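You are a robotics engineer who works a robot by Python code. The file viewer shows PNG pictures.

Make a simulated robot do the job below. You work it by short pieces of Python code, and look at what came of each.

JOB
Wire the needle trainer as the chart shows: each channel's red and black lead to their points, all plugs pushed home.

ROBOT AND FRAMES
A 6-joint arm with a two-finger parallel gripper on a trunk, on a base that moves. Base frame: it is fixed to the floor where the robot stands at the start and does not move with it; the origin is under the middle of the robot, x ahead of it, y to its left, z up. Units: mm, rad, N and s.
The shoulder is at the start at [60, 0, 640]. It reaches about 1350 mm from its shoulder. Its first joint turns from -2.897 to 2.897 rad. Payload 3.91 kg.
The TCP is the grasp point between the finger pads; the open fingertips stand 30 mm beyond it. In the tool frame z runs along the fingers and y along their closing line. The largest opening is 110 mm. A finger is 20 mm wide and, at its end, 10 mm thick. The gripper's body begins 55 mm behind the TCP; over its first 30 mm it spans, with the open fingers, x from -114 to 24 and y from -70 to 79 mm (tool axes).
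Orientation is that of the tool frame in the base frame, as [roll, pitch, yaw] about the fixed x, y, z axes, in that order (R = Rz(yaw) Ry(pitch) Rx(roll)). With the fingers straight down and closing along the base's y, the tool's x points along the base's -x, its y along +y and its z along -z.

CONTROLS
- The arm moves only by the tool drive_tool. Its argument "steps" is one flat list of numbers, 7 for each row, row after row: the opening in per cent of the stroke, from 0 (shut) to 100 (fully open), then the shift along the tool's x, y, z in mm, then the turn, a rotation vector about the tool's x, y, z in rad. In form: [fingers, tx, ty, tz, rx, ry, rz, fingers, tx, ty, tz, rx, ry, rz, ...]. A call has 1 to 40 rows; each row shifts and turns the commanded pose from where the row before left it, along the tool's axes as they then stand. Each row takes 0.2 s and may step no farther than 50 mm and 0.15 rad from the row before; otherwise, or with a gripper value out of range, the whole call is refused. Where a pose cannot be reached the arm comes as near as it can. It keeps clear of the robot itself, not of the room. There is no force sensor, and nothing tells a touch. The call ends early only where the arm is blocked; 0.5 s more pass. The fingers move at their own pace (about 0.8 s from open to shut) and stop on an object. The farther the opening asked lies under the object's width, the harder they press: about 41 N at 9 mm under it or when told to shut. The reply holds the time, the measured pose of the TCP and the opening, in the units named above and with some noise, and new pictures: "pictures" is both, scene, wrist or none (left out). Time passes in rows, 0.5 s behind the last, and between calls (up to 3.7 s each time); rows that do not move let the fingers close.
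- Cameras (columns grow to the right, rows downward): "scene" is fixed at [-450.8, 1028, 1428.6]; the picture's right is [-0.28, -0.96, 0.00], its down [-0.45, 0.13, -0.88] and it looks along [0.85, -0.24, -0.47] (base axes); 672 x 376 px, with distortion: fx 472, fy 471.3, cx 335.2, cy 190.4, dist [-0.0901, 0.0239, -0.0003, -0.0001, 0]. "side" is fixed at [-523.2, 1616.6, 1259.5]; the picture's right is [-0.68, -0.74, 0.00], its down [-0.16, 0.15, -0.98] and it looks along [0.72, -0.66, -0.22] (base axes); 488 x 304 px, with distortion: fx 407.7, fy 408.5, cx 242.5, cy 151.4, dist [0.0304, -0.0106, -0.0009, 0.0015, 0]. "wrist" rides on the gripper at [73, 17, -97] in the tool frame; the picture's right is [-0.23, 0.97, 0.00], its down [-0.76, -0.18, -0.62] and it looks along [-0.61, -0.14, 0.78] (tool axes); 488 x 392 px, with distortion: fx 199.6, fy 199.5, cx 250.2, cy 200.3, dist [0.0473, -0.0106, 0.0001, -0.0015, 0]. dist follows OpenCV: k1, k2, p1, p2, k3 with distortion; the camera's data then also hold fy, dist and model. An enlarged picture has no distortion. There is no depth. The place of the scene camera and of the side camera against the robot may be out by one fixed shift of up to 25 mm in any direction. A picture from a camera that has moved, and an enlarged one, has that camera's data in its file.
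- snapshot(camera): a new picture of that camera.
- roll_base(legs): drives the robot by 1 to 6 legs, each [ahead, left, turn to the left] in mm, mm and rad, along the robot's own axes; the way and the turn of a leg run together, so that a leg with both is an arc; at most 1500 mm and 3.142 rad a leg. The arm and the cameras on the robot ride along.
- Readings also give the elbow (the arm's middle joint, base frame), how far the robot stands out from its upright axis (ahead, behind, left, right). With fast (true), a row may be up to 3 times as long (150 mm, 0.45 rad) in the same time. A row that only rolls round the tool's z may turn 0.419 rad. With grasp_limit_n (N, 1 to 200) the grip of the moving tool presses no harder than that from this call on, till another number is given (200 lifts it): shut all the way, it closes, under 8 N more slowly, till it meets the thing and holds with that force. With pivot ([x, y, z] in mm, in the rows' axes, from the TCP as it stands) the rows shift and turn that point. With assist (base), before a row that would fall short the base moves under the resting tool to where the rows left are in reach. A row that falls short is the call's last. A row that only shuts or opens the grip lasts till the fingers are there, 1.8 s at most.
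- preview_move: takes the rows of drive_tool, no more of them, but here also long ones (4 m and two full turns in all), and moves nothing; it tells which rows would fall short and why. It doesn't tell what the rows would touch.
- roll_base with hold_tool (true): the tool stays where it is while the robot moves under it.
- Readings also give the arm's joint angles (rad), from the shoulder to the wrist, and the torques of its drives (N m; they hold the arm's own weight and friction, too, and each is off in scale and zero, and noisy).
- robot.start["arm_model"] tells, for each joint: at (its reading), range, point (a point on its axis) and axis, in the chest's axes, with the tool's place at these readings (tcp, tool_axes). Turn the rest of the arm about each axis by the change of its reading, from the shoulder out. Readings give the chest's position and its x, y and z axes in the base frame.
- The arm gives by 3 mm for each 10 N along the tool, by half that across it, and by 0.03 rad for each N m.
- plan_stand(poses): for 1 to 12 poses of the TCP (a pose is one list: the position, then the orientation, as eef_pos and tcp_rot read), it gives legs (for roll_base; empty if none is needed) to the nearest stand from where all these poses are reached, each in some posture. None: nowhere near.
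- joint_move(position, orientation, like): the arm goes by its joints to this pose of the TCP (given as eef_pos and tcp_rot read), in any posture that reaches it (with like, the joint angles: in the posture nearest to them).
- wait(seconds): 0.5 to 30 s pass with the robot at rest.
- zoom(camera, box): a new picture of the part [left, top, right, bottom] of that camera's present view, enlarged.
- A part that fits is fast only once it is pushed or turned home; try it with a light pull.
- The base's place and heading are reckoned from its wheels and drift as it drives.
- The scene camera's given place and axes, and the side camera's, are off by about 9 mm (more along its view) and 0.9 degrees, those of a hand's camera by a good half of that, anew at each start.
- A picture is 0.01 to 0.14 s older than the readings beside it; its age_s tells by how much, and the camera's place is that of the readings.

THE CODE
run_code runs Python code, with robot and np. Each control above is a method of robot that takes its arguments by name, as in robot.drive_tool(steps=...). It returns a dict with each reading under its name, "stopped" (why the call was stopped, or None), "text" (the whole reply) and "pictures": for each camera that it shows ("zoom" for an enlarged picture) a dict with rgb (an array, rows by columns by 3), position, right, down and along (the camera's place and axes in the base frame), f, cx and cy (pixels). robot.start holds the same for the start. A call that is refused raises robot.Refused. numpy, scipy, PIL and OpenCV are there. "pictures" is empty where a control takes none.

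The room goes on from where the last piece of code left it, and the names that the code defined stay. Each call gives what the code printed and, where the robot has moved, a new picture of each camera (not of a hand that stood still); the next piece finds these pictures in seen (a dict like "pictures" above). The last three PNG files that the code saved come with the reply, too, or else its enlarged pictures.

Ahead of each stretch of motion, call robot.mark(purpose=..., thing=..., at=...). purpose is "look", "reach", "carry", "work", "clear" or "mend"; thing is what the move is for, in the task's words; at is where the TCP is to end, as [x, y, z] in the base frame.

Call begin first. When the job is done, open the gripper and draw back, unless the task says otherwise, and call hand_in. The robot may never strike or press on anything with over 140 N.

Request:
begin()

```text
The code runs in /workdir/runs/start0.
time_s: 0.0
eef_pos: [583.6, 111.2, 1128.3]
tcp_rot: [-3.142, -0.001, -3.14]
width: 110.2
joint angles: [-0.209, -0.093, 0.0, 1.562, -0.002, 1.669, 0.209]
joint torques: [0.34, -18.38, 2.1, -22.17, -0.03, -0.22, 0.0]
elbow: [51.7, -2.5, 1234.3]
robot x, y, heading: [1.8, -0.7, -0.003]
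stands out: [700.0, 305.0, 305.0, 305.0]
chest position: [61.8, 0.6, 638.7]
chest axes: [[1.0, 0.0, -0.0025], [0.0, 1.0, -0.0003], [0.0025, 0.0003, 1.0]]
at 0 s; pictures: scene, wrist, side
```

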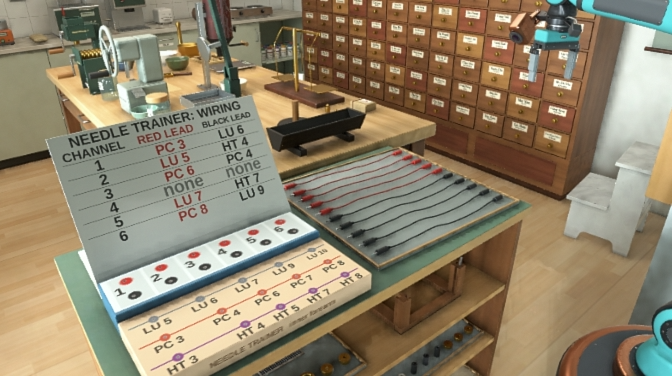

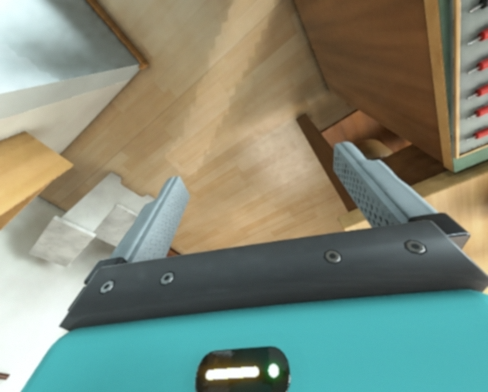

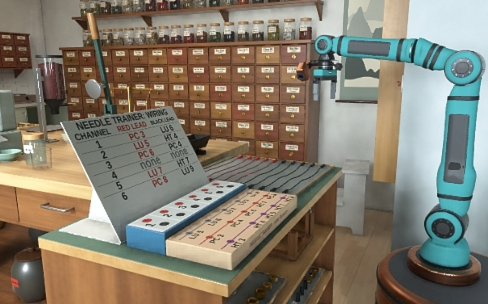

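```python
import numpy as np, cv2
from PIL import Image
print(robot.start.keys())
print(robot.start['arm_model'])
for k,v in robot.start['pictures'].items():
    print(k,{a:b for a,b in v.items() if a!='rgb'})
def sv(p,name): Image.fromarray(p['rgb']).save(name)
r=robot.zoom(camera='scene',box=[40,85,300,290]); print(r['text']); p=r['pictures']['zoom']; print(p['rgb'].shape,{a:b for a,b in p.items() if a!='rgb'}); sv(p,'a.png')
r=robot.zoom(camera='scene',box=[90,200,380,376]); sv(r['pictures']['zoom'],'b.png')
r=robot.zoom(camera='scene',box=[275,135,535,280]); sv(r['pictures']['zoom'],'c.png')
```

```text
dict_keys(['stopped', 'text', 'time_s', 'eef_pos', 'tcp_rot', 'width', 'joint angles', 'joint torques', 'elbow', 'robot x, y, heading', 'stands out', 'chest position', 'chest axes', 'pictures', 'arm_model'])
{'at': [-0.21014, -0.0918, 0.0, 1.56224, -0.00105, 1.66923, 0.20944], 'range': [[-2.86234, 2.86234], [-1.46608, 2.05949], [0.0, 0.0], [0.03491, 2.56563], [-2.86234, 2.86234], [-2.00713, 2.00713], [-3.00197, 3.00197]], 'point': [[-1.2, -0.2, -149.3], [-1.6, -0.2, 0.7], [-18.0, -3.7, 177.7], [-11.3, -2.2, 595.2], [154.4, 33.2, 659.2], [516.4, 110.4, 697.4], [516.8, 110.4, 627.4]], 'axis': [[0.0025, 0.0003, -1.0], [-0.2086, 0.978, -0.0002], [0.0, 0.0, 0.0], [-0.2086, 0.978, -0.0002], [0.9728, 0.2075, 0.1028], [-0.2085, 0.978, -0.0013], [0.0047, -0.0003, -1.0]], 'slides': [False, False, False, False, False, False, False], 'tcp': [517.4, 110.3, 492.4], 'tool_axes': [[-1.0, -0.0005, -0.0047], [-0.0005, 1.0, -0.0003], [0.0047, -0.0003, -1.0]]}
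scene {'position': array([-450.8, 1028. , 1428.6]), 'right': array([-0.2769, -0.9609,  0.    ]), 'down': array([-0.4493,  0.1295, -0.884 ]), 'along': array([ 0.8494, -0.2448, -0.4676]), 'f': 472.0, 'cx': 335.2, 'cy': 190.4, 'fy': 471.3, 'dist': array([-0.0901,  0.0239, -0.0003, -0.0001,  0.    ]), 'model': 'radial', 'age_s': 0.047}
wrist {'position': array([ 509.2,  128.2, 1226.9]), 'right': array([ 2.253e-01,  9.743e-01, -8.000e-04]), 'down': array([ 0.7623, -0.1758,  0.6229]), 'along': array([ 0.6068, -0.141 , -0.7823]), 'f': 199.6, 'cx': 250.2, 'cy': 200.3, 'fy': 199.5, 'dist': array([ 0.0473, -0.0106,  0.0001, -0.0015,  0.    ]), 'model': 'radial', 'age_s': 0.047}
side {'position': array([-523.2, 1616.6, 1259.5]), 'right': array([-0.6769, -0.7361,  0.    ]), 'down': array([-0.1592,  0.1464, -0.9763]), 'along': array([ 0.7186, -0.6609, -0.2163]), 'f': 407.7, 'cx': 242.5, 'cy': 151.4, 'fy': 408.5, 'dist': array([ 0.0304, -0.0106, -0.0009,  0.0015,  0.    ]), 'model': 'radial', 'age_s': 0.048}
1.77 times; it has an f, cx and cy of its own
(378, 672, 3) {'position': array([-450.8, 1028. , 1428.6]), 'right': array([-0.2769, -0.9609,  0.    ]), 'down': array([-0.4493,  0.1295, -0.884 ]), 'along': array([ 0.8494, -0.2448, -0.4676]), 'f': 835.7, 'cx': 638.5, 'cy': 194.0, 'age_s': 0.047}
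at 0 s; pictures: a.png, b.png, c.png
```

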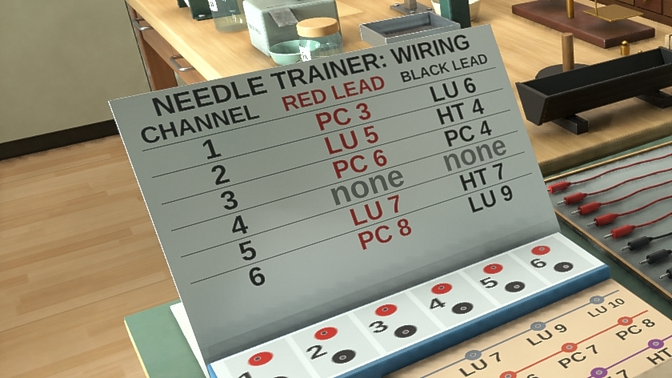

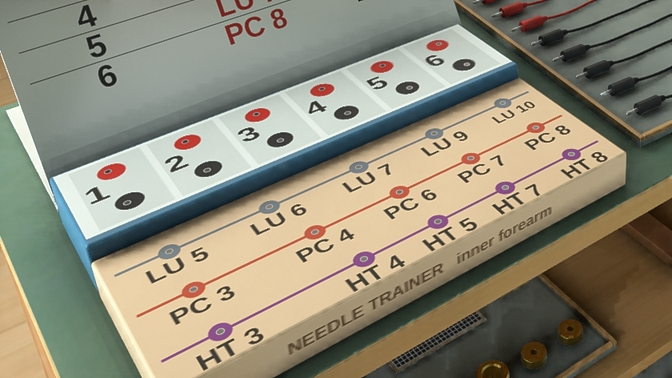

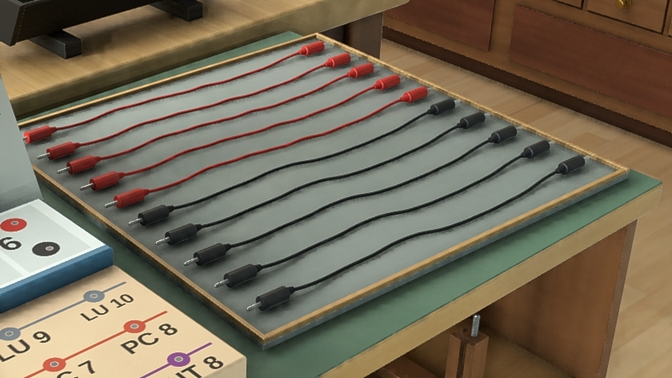

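```python
Z={}
def zm(cam,box,name=None):
    r=robot.zoom(camera=cam,box=box); p=r['pictures']['zoom']
    if name: sv(p,name+'.png'); Z[name]=p
    print(name,r['text'],p['rgb'].shape,p['f'],p['cx'],p['cy'])
    return p
zm('side',[110,160,310,285],'s1')
zm('side',[200,135,350,225],'s2')
zm('scene',[280,175,400,260],'c1')
```

```text
s1 2.44 times; it has an f, cx and cy of its own (308, 488, 3) 996.5 323.3 -19.0
s2 3.26 times; it has an f, cx and cy of its own (308, 488, 3) 1329.4 138.5 61.1
c1 4.42 times; it has an f, cx and cy of its own (378, 672, 3) 2085.4 314.6 68.2
at 0 s; pictures: s1.png, s2.png, c1.png
```

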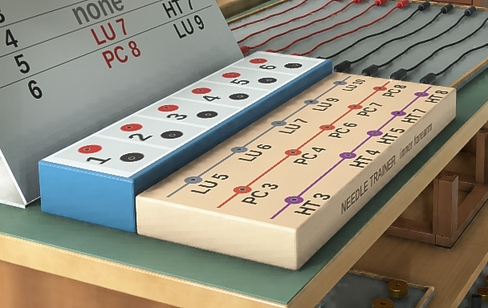

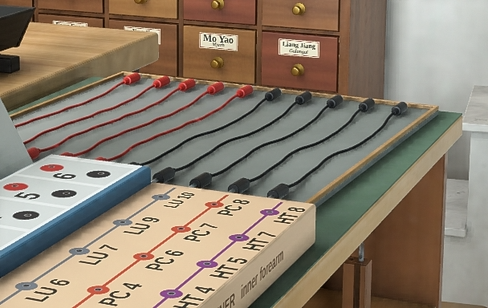

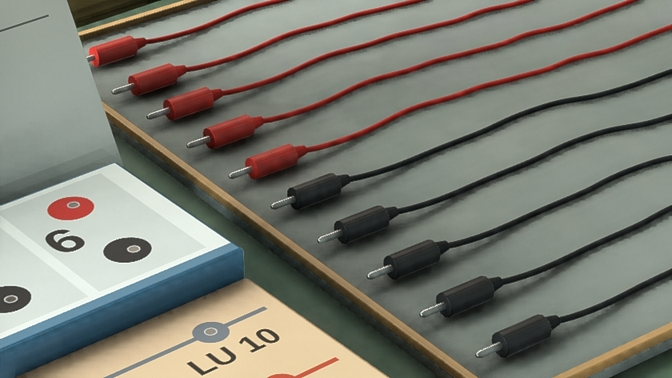

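```python
from scipy.spatial.transform import Rotation as Rot
np.set_printoptions(precision=2,suppress=True,linewidth=160)
def ray(p,u,v):
    if 'dist' in p:
        K=np.array([[p['f'],0,p['cx']],[0,p.get('fy',p['f']),p['cy']],[0,0,1]])
        x,y=cv2.undistortPoints(np.array([[[u,v]]],float),K,np.array(p['dist'],float))[0,0]
    else:
        x,y=(u-p['cx'])/p['f'],(v-p['cy'])/p['f']
    d=x*np.array(p['right'])+y*np.array(p['down'])+np.array(p['along'])
    return np.array(p['position'],float),d/np.linalg.norm(d)
def tri(rs):
    A=np.zeros((3,3));b=np.zeros(3)
    for o,d in rs:
        M=np.eye(3)-np.outer(d,d);A+=M;b+=M@o
    X=np.linalg.solve(A,b)
    return X,[np.linalg.norm(np.cross(X-o,d)) for o,d in rs]
def onz(p,u,v,z):
    o,d=ray(p,u,v); return o+d*(z-o[2])/d[2]
def proj(p,X):
    X=np.atleast_2d(X)-np.array(p['position']); c=np.stack([X@np.array(p['right']),X@np.array(p['down']),X@np.array(p['along'])],1)
    K=np.array([[p['f'],0,p['cx']],[0,p.get('fy',p['f']),p['cy']],[0,0,1]])
    return cv2.projectPoints(c,np.zeros(3),np.zeros(3),K,np.array(p.get('dist',np.zeros(5)),float))[0][:,0]
pb=zm('scene',[90,200,380,376],'b')
pc=zm('scene',[275,135,535,280],'c')
pts={'R1':((110,172),(90,149)),'B1':((130,202),(131,157)),'R2':((187,142),(132,127)),'R6':((437,45),(258,62)),'B6':((464,64),(292,66)),
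'LU5':((169,251),(192,180)),'PC3':((193,289),(243,190)),'HT3':((220,331),(296,200)),'LU10':((503,103),(355,83)),'PC8':((536,127),(388,89)),'HT8':((571,154),(423,94))}
for k,(a,b) in pts.items():
    print(k,*tri([ray(pb,*a),ray(Z['s1'],*b)]))
for k,(a,b) in {'r1':((313,48),(131,78)),'r5':((414,95),(244,91)),'b1':((442,106),(273,95)),'b5':((571,164),(399,109)),'b5n':((273,298),(279,191)),'corner':((627,171),(438,108))}.items():
    print(k,*tri([ray(pc,*a),ray(Z['s2'],*b)]))
```

```text
b 2.06 times; it has an f, cx and cy of its own (378, 672, 3) 972.3 551.2 -19.9
c 2.54 times; it has an f, cx and cy of its own (378, 672, 3) 1200.5 153.7 144.1
R1 [ 247.6  1198.21  918.17] [np.float64(3.824719848793912), np.float64(3.824719848793662)]
B1 [ 206.97 1180.06  917.  ] [np.float64(3.0370972756079815), np.float64(3.0370972756081116)]
R2 [ 271.4  1139.53  917.98] [np.float64(4.347327085296997), np.float64(4.347327085296897)]
R6 [368.34 907.13 914.76] [np.float64(6.637493518164695), np.float64(6.637493518164534)]
B6 [328.11 888.27 914.54] [np.float64(6.1021232757108415), np.float64(6.1021232757108)]
LU5 [ 156.79 1150.66  903.16] [np.float64(3.772990310726658), np.float64(3.7729903107265543)]
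PC3 [ 109.7  1131.52  904.06] [np.float64(4.414084379602963), np.float64(4.414084379602712)]
HT3 [  63.24 1112.27  904.83] [np.float64(4.6843448100326395), np.float64(4.684344810032692)]
LU10 [249.15 866.7  912.36] [np.float64(11.213279679803641), np.float64(11.213279679803644)]
PC8 [216.59 845.51 906.73] [np.float64(9.322041755686145), np.float64(9.322041755685921)]
HT8 [180.09 825.5  903.12] [np.float64(6.732660555813862), np.float64(6.732660555813768)]
r1 [713.07 498.95 875.36] [np.float64(8.512425190695291), np.float64(8.512425190695545)]
r5 [565.04 446.19 876.27] [np.float64(8.982639899679253), np.float64(8.982639899678983)]
b1 [532.74 430.04 875.26] [np.float64(10.098199044979715), np.float64(10.098199044980019)]
b5 [388.58 371.27 874.34] [np.float64(10.053447143286247), np.float64(10.05344714328626)]
b5n [262.07 722.52 878.76] [np.float64(6.626851839482547), np.float64(6.626851839482422)]
corner [366.5  324.92 871.51] [np.float64(10.060478468850503), np.float64(10.060478468850517)]
at 0 s; pictures: b.png, c.png
```

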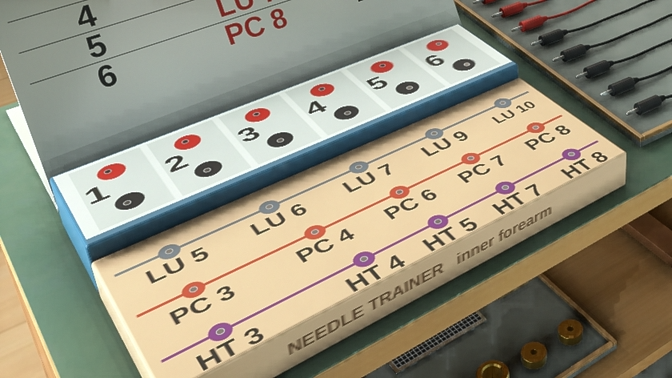

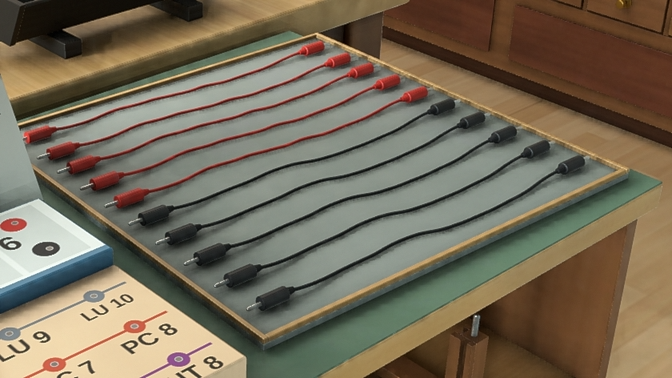

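```python
zm('scene',[490,0,630,95],'g1')
zm('side',[280,25,380,110],'g2')
zm('scene',[460,165,535,225],'c2')
```

```text
g1 3.67 times; it has an f, cx and cy of its own (378, 672, 3) 1732.0 -518.7 732.7
g2 3.65 times; it has an f, cx and cy of its own (308, 488, 3) 1486.1 -73.4 457.8
c2 6.18 times; it has an f, cx and cy of its own (378, 672, 3) 2918.2 -680.3 159.7
at 0 s; pictures: g1.png, g2.png, c2.png
```

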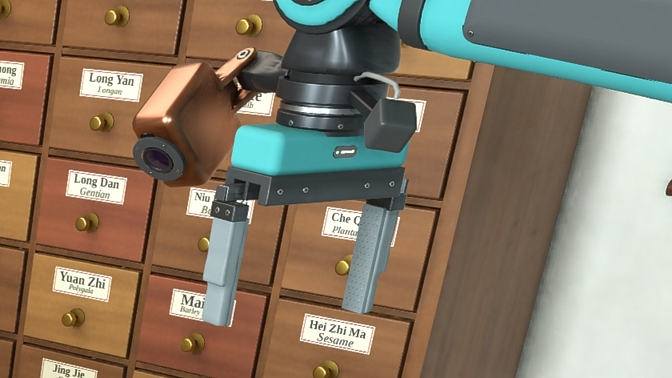

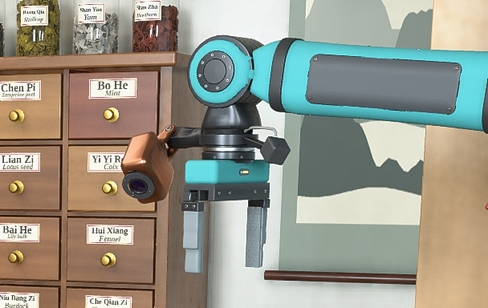

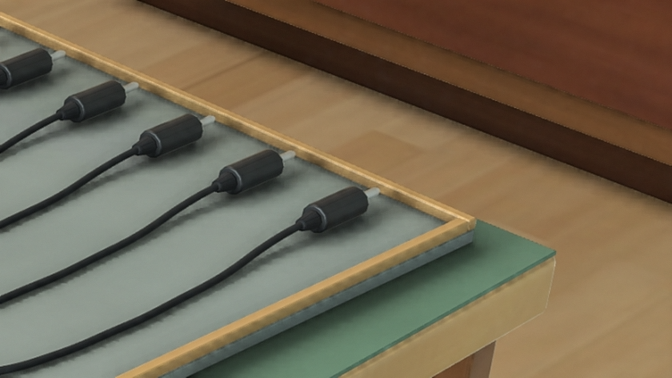

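```python
def up(p,name,k=2):
    im=cv2.resize(p['rgb'],None,fx=k,fy=k,interpolation=cv2.INTER_CUBIC); Image.fromarray(im).save(name)
p=zm('scene',[505,0,617,63]); Z['g1']=p; up(p,'g1.png')
p=zm('side',[285,48,366,99]); Z['g2']=p; up(p,'g2.png',3)
p=zm('scene',[500,35,612,98]); Z['g3']=p; up(p,'g3.png')
```

```text
None 5.45 times; it has an f, cx and cy of its own (378, 672, 3) 2571.1 -937.5 1084.9
None 6.06 times; it has an f, cx and cy of its own (308, 488, 3) 2469.7 -256.6 623.1
None 5.56 times; it has an f, cx and cy of its own (378, 672, 3) 2626.5 -930.0 899.9
at 0 s; pictures: g1.png, g2.png, g3.png
```

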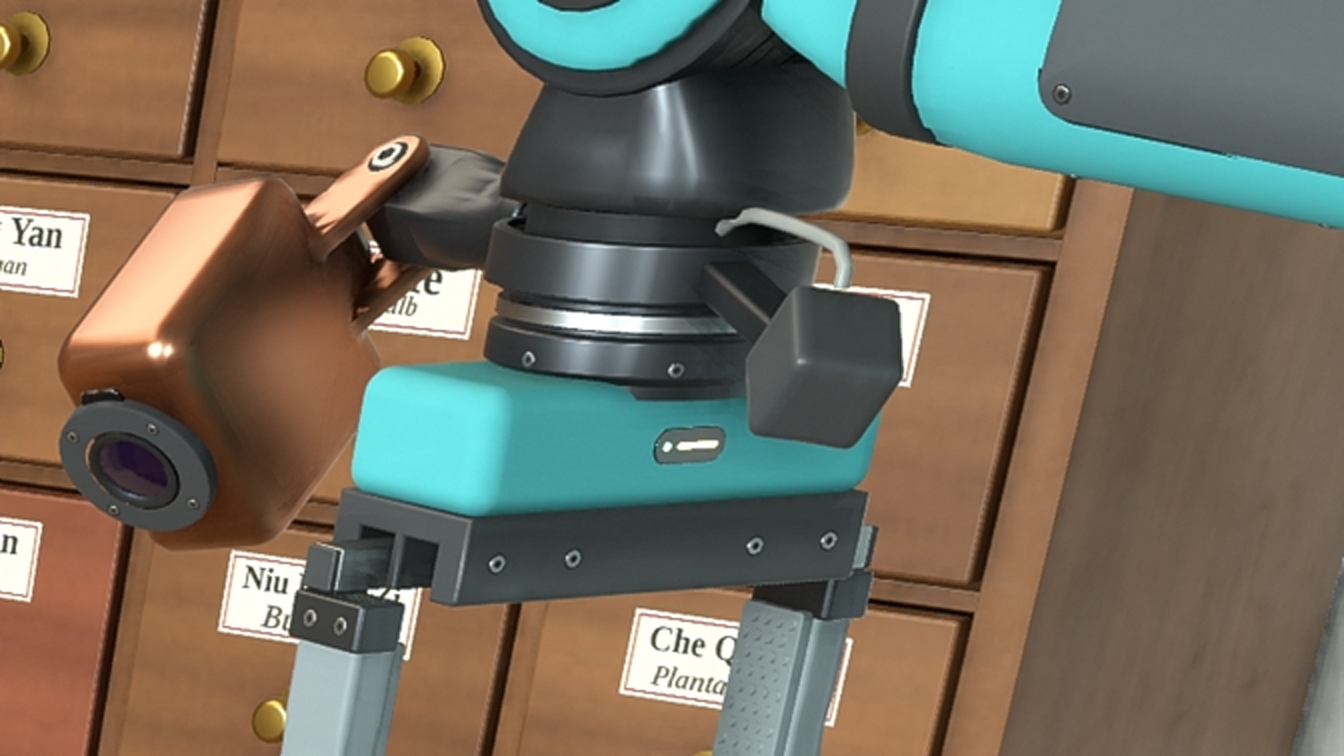

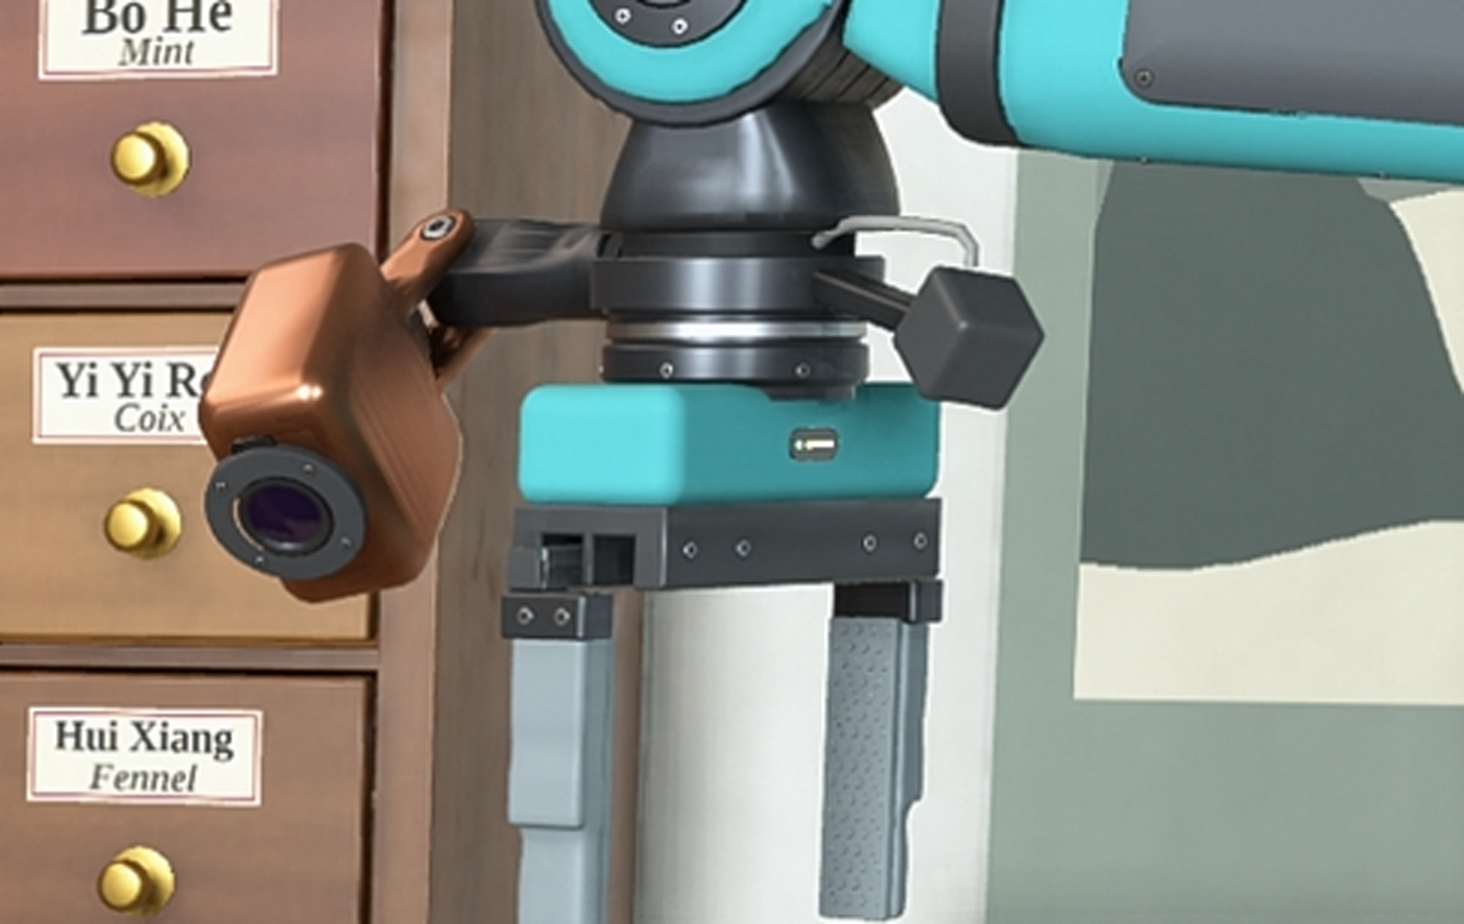

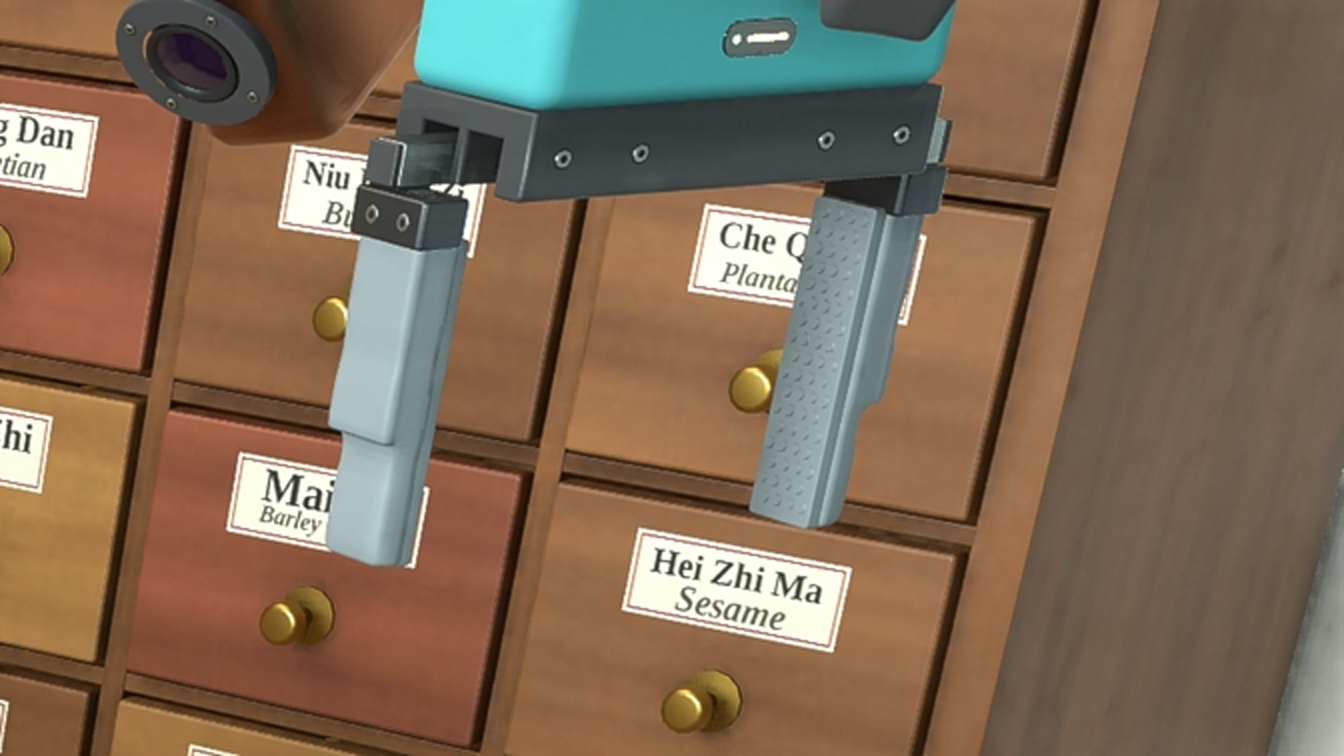

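```python
def Rm(rpy): return Rot.from_euler('xyz',rpy).as_matrix()
R0=Rm(robot.start['tcp_rot']);P0=np.array(robot.start['eef_pos'])
def cp(u,v,k): return ((u+.5)/k-.5,(v+.5)/k-.5)
# aim correction: make the far finger's tip corner agree
def corr(p,uv,X):
    o,d=ray(p,*uv); t=(X-o)/np.linalg.norm(X-o); ax=np.cross(d,t); return Rot.from_rotvec(ax).as_matrix()
Xa=P0+R0@np.array([-10,-55,30])
C1=corr(Z['g3'],cp(752,510,2),Xa);C2=corr(Z['g2'],cp(820,913,3),Xa)
print(Rot.from_matrix(C1).as_rotvec()*57.3,Rot.from_matrix(C2).as_rotvec()*57.3)
def tt(a,b,n='g1'):
    o1,d1=ray(Z[n],*cp(*a,2));o2,d2=ray(Z['g2'],*cp(*b,3))
    X,e=tri([(o1,C1@d1),(o2,C2@d2)]);return R0.T@(X-P0),round(e[0],1)
for k,(a,b) in {'s1':((497,564),(690,549)),'s2':((573,558),(743,547)),'s3':((755,546),(870,543)),'s4':((827,540),(920,540)),'f1':((309,617),(525,614)),'f2':((340,625),(562,616)),
 'lens':((133,466),(285,512)),'l1':((72,437),(220,485)),'l2':((151,428),(308,467)),'l3':((193,503),(345,542)),'l4':((114,510),(260,560)),'br':((388,156),(436,227)),
 'c0':((803,360),(962,322)),'c1':((800,287),(935,268)),'c2':((898,298),(1010,272)),'c3':((902,370),(1043,335)),'c4':((850,445),(1005,405)),'c5':((750,430),(925,397)),'c6':((748,358),(893,335)),
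 'b_tl':((60,355),(198,410)),'b_tr':((165,350),(312,392)),'b_topl':((185,190),(255,268)),'b_topr':((280,180),(358,245)),'b_br':((270,542),(410,585)),'b_bl':((165,548),(310,602)),'b_rr':((380,365),(460,430))}.items():
    print(k,*tt(a,b))
print(tt((808,527),(888,919),'g3'))
```

```text
[ 0.2   0.34 -0.38] [-0.16 -0.14  0.25]
s1 [ 22.58  49.64 -64.38] 0.6
s2 [ 22.33  28.59 -64.41] 0.7
s3 [ 22.97 -21.59 -64.29] 0.9
s4 [ 23.6  -41.29 -64.62] 0.9
f1 [ -4.8   76.15 -48.93] 0.4
f2 [  5.4   75.31 -48.9 ] 0.5
lens [-79.26  75.69 -70.84] 0.2
l1 [-90.74  86.38 -76.83] 0.3
l2 [-68.06  81.01 -81.89] 0.1
l3 [-69.52  64.12 -63.39] 0.1
l4 [-90.8   70.45 -58.49] 0.2
br [ -84.05   14.99 -139.18] 0.3
c0 [  86.17   35.92 -117.62] 0.9
c1 [  72.65   28.43 -130.07] 1.3
c2 [  80.86    9.82 -128.66] 0.7
c3 [  94.8    16.75 -115.28] 1.7
c4 [ 86.76  18.4  -98.93] 1.3
c5 [  77.23   36.9  -101.14] 1.6
c6 [  62.5    28.91 -114.35] 0.8
b_tl [-95.56  90.   -95.14] 0.1
b_tr [-67.18  81.54 -99.88] 0.3
b_topl [-113.48   48.74 -129.2 ] 0.3
b_topr [ -85.02   43.9  -134.71] 0.3
b_br [-68.04  40.58 -52.74] 0.3
b_bl [-86.83  56.16 -48.61] 0.5
b_rr [-80.51   7.85 -90.32] 1.1
(array([ 10.87, -53.74,  29.53]), np.float64(0.7))
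at 0 s; pictures: none, as the robot has not moved
```

```python
S=robot.start['pictures']['scene'];SD=robot.start['pictures']['side']
th=np.arctan2(.383,.924); V=np.array([np.cos(th),np.sin(th),0]);U=np.array([np.sin(th),-np.cos(th),0]);W=np.array([0,0,1.])
def uvz(X): X=np.asarray(X);return np.array([X@U,X@V,X[2]])
for k,(a,b) in {'chartTL':((46,138),(61,122)),'chartTR':((252,93),(172,104)),'tableFR':((529,205),(341,171)),'tableBL':((55,256),(39,237)),'armFRtop':((371,274),(297,196)),'armFRbot':((371,290),(297,209)),'boxFRtop':((317,233),(246,185)),'boxFLtop':((117,316),(165,233))}.items():
    X,e=tri([ray(S,*a),ray(SD,*b)]);print(k,uvz(X),round(e[0],1))
print('front-left table corner',uvz(onz(SD,215,282,862)))
up(S,'s.png');up(SD,'sd.png',3)
```

```text
chartTL [-1049.76   878.24  1131.37] 4.7
chartTR [-640.06  867.35 1134.7 ] 5.9
tableFR [-125.29  448.05  848.4 ] 15.5
tableBL [-1093.57   933.42   866.51] 4.3
armFRtop [-653.88  456.84  899.81] 7.1
armFRbot [-651.55  456.9   861.35] 7.6
boxFRtop [-661.64  607.5   913.96] 6.6
boxFLtop [-1049.46   612.54   916.35] 3.1
front-left table corner [-1095.21   469.27   862.  ]
at 0 s; pictures: s.png, sd.png
```

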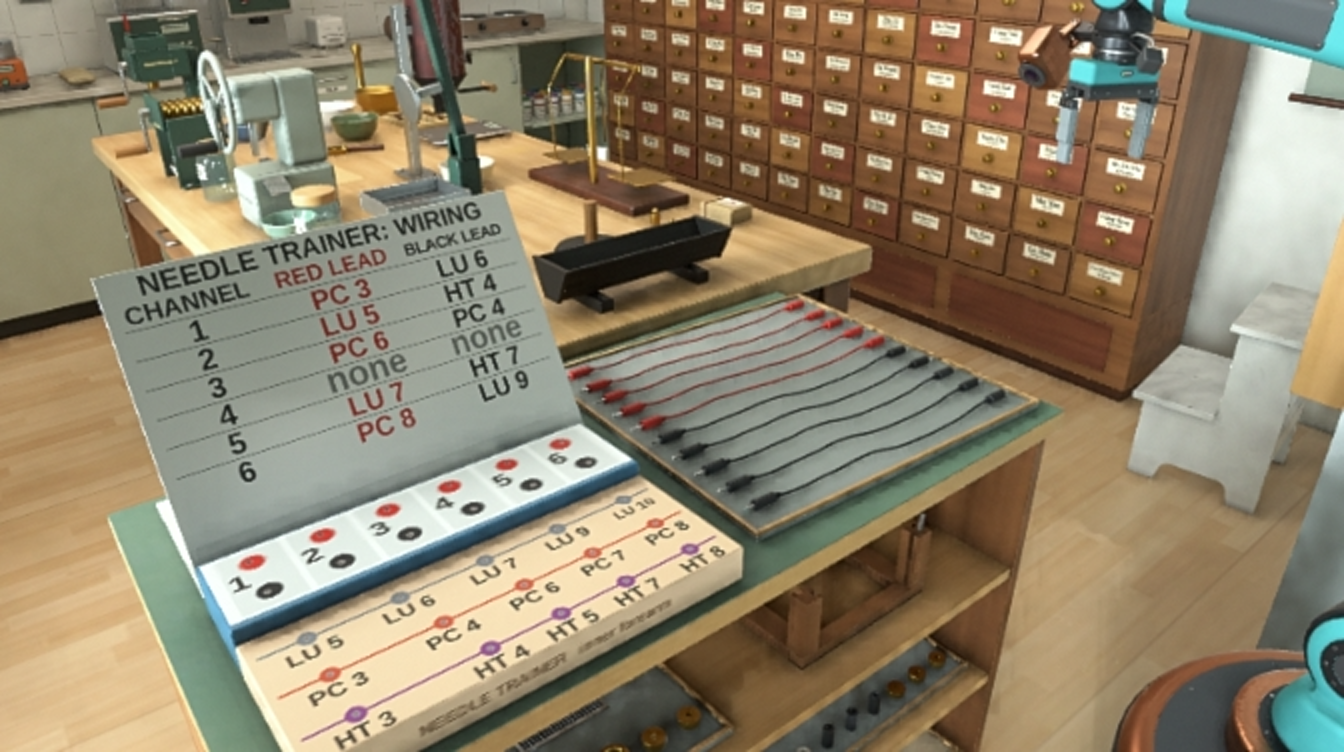

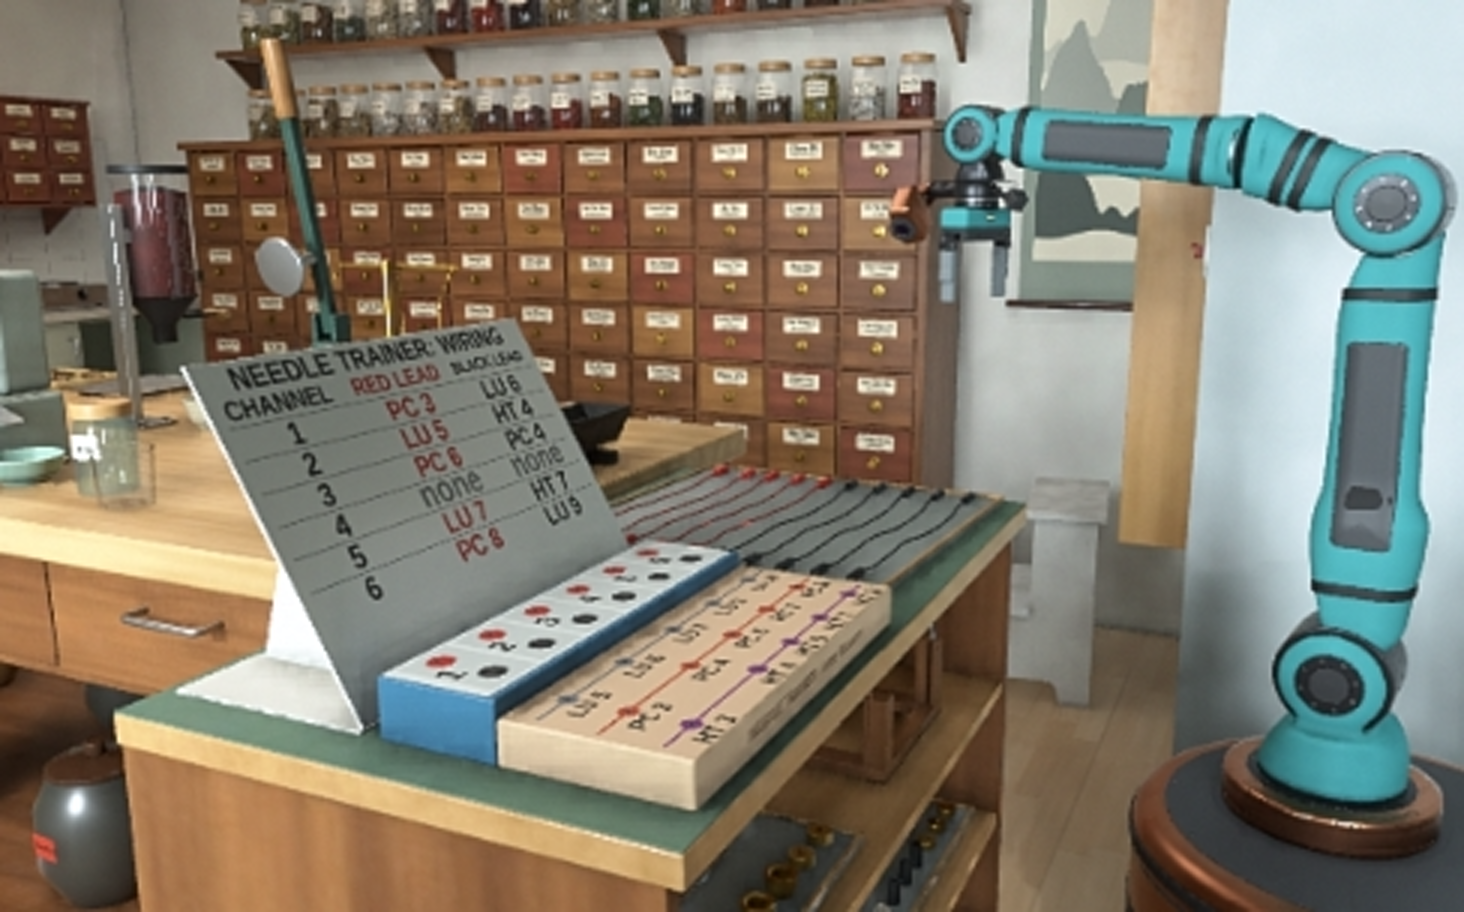

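```python
tgt=(-680*U-10*V)[:2]; h0=-0.003; dth=th-h0
d=tgt-np.array([1.8,-0.7]); c,s=np.cos(h0),np.sin(h0); d=np.array([c*d[0]+s*d[1],-s*d[0]+c*d[1]])
Vm=np.array([[np.sin(dth),-(1-np.cos(dth))],[1-np.cos(dth),np.sin(dth)]])/dth
leg=np.linalg.solve(Vm,d); print(tgt,leg,dth)
robot.mark(purpose='reach',thing='the leads and the needle trainer',at=[float(x) for x in (-791*U+573*V+1128*W)])
r=robot.roll_base(legs=[[float(leg[0]),float(leg[1]),float(dth)]]); print(r['text'])
last=r
```

```text
[-269.62  624.34] [-146.13  670.16] 0.3959453938867673
time_s: 3.9
eef_pos: [231.4, 942.9, 1128.7]
tcp_rot: [-3.139, -0.001, -2.755]
width: 110.2
joint angles: [-0.209, -0.091, 0.0, 1.562, -0.002, 1.67, 0.209]
joint torques: [-0.51, -18.71, 2.32, -21.63, 0.03, -0.14, 0.06]
elbow: [-217.6, 637.6, 1238.2]
robot x, y, heading: [-269.2, 621.1, 0.387]
stands out: [701.0, 305.0, 305.0, 305.0]
chest position: [-210.0, 645.0, 639.4]
chest axes: [[0.9267, 0.3758, -0.0026], [-0.3758, 0.9267, -0.0002], [0.0023, 0.0012, 1.0]]
at 4 s; pictures: scene, wrist, side
```

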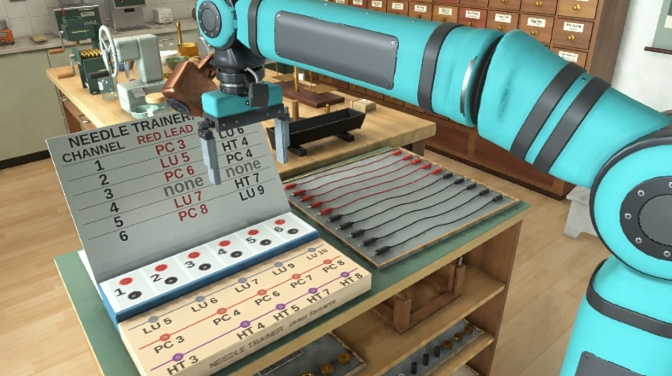

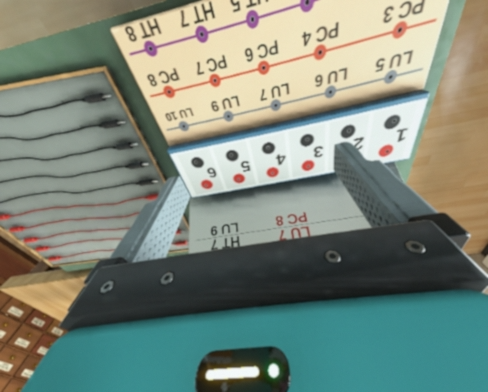

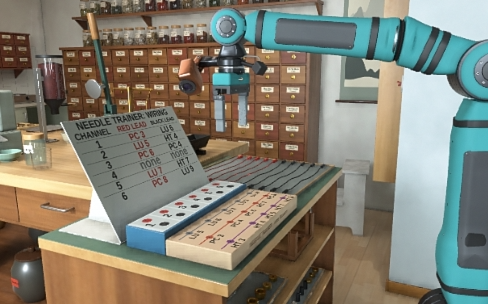

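```python
cur=dict(seen)
def zq(cam,box): return robot.zoom(camera=cam,box=[float(b) for b in box])['pictures']['zoom']
def zat(cam,X,k=6,ref=None):
    p=(ref or cur)[cam]; h,w=p['rgb'].shape[:2]; u,v=proj(p,X)[0]
    bw,bh=w/k,h/k; u=np.clip(u,bw/2,w-bw/2); v=np.clip(v,bh/2,h-bh/2)
    return zq(cam,[u-bw/2,v-bh/2,u+bw/2,v+bh/2])
p=zq('wrist',[270,30,351,95]);up(p,'a.png')
p=zq('scene',[100,265,212,328]);up(p,'b.png')
p=zq('wrist',[70,70,190,166]);up(p,'c.png')
# noise of the readings
rs=[robot.snapshot(camera='wrist') for i in range(3)]
print(rs[0]['text'],rs[0].keys())
for r in rs: print(r['pictures']['wrist']['position'],r['pictures']['wrist']['along']*1000)
```

```text
taken dict_keys(['stopped', 'text', 'taken', 'pictures'])
[ 156.8  931.2 1225.4] [ 615.3   95.7 -782.6]
[ 156.8  931.2 1225.4] [ 615.3   95.7 -782.6]
[ 156.8  931.2 1225.4] [ 615.3   95.7 -782.6]
at 4 s; pictures: a.png, b.png, c.png
```

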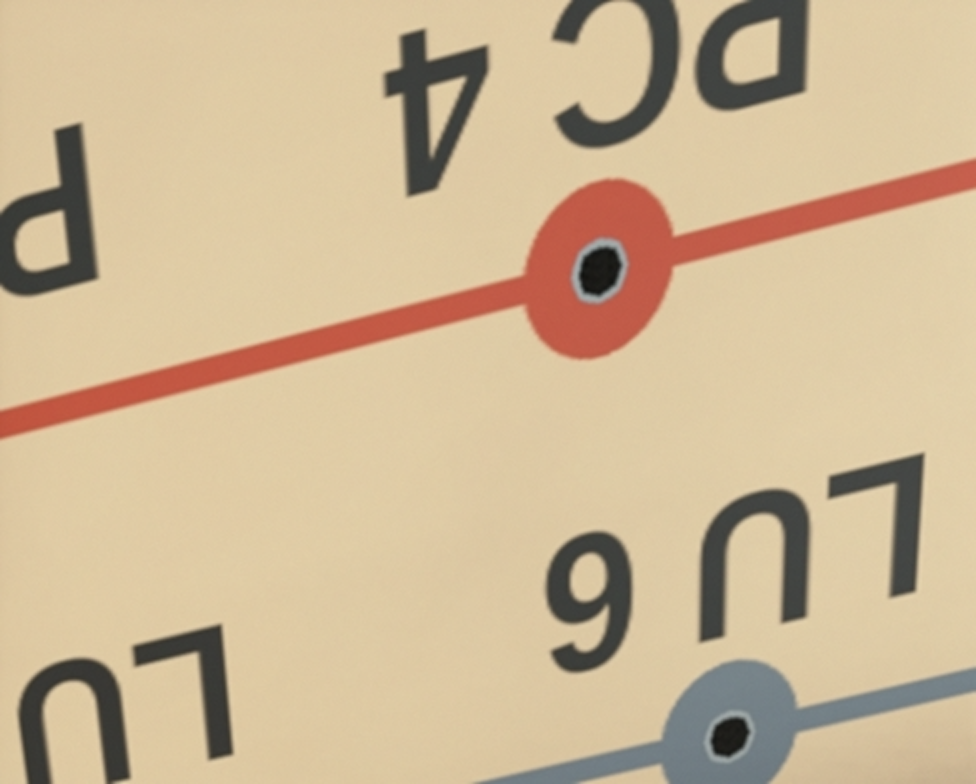

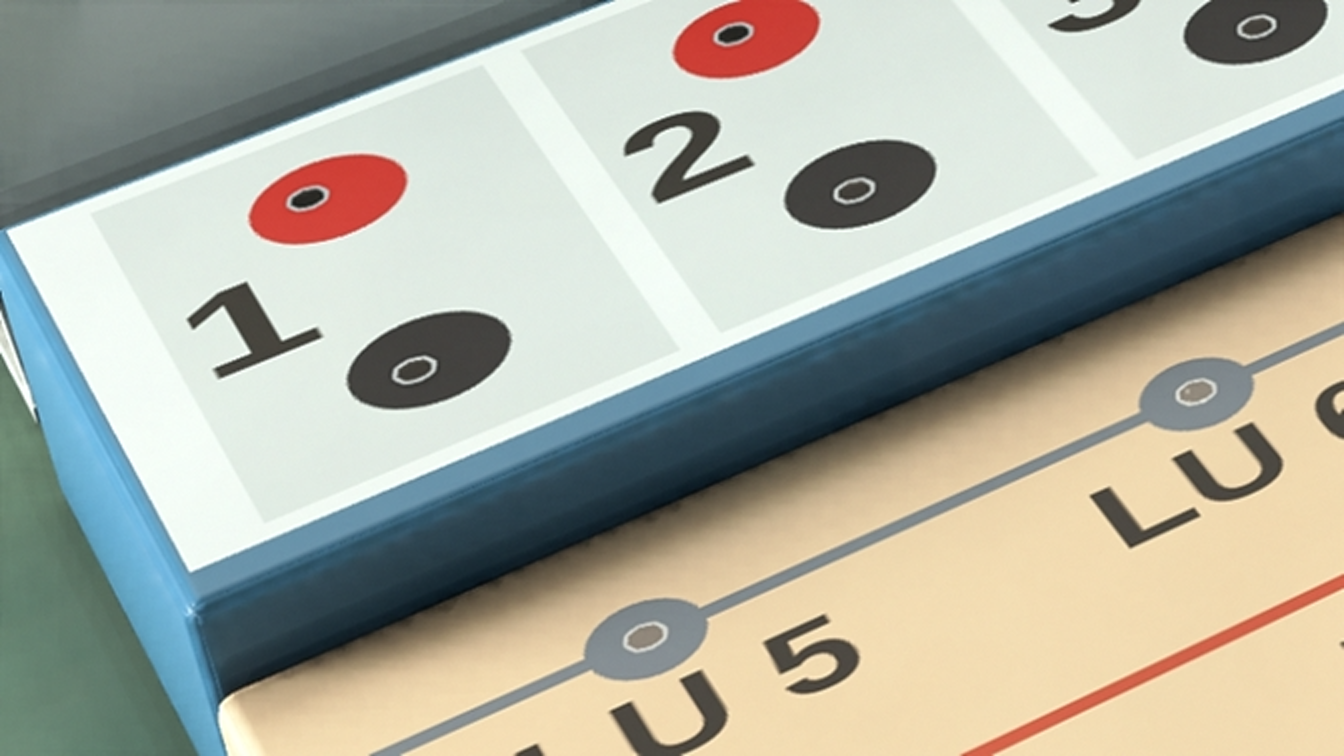

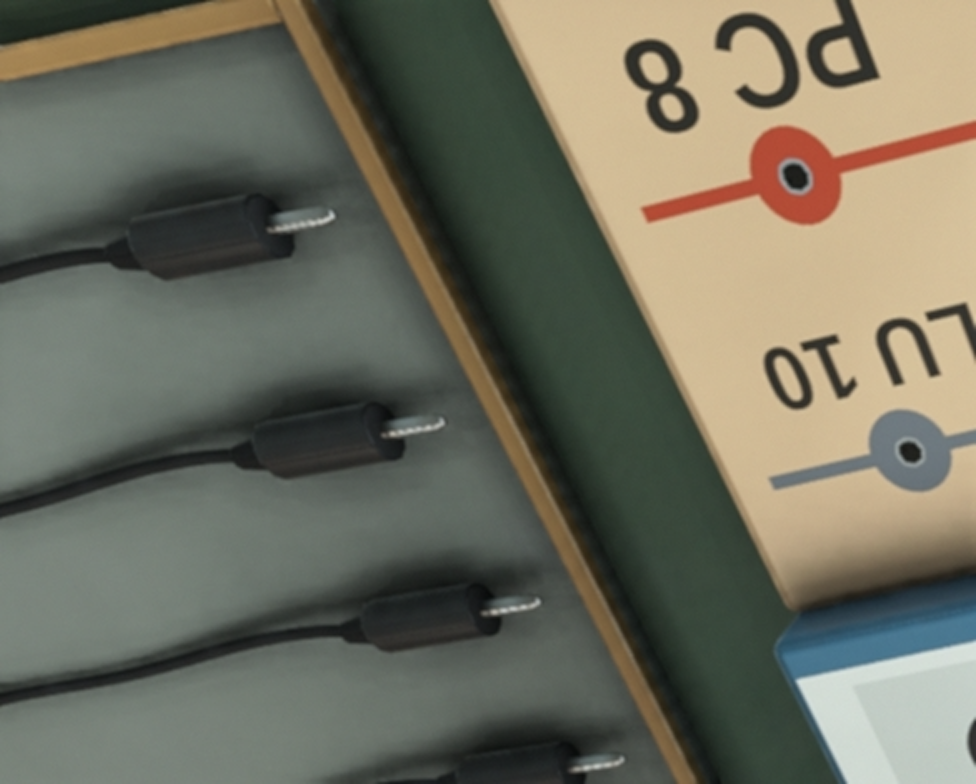

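```python
def pose(r): return np.array(r['eef_pos'],float),Rm(r['tcp_rot'])
P1,R1_=pose(last)
def tile(ims,cols):
    h=max(i.shape[0] for i in ims);w=max(i.shape[1] for i in ims)
    rows=(len(ims)+cols-1)//cols;o=np.zeros((rows*h,cols*w,3),np.uint8)
    for n,i in enumerate(ims): o[n//cols*h:n//cols*h+i.shape[0],n%cols*w:n%cols*w+i.shape[1]]=i
    return o
def save(im,name,k=1):
    if k!=1: im=cv2.resize(im,None,fx=k,fy=k,interpolation=cv2.INTER_CUBIC)
    Image.fromarray(im).save(name)
Z['wl']=zq('wrist',[130,165,211,230]);Z['wr']=zq('wrist',[315,130,396,195])
Z['wl2']=zq('wrist',[95,240,176,305]);Z['wr2']=zq('wrist',[320,205,441,302])
save(tile([Z[k]['rgb'] for k in ['wl','wr','wl2','wr2']],2),'a.png',1.5)
Z['sg']=zq('scene',[170,105,320,190]);up(Z['sg'],'b.png')
Z['dg']=zq('side',[190,78,282,136]);up(Z['dg'],'c.png',3)
```

```text
at 4 s; pictures: a.png, b.png, c.png
```

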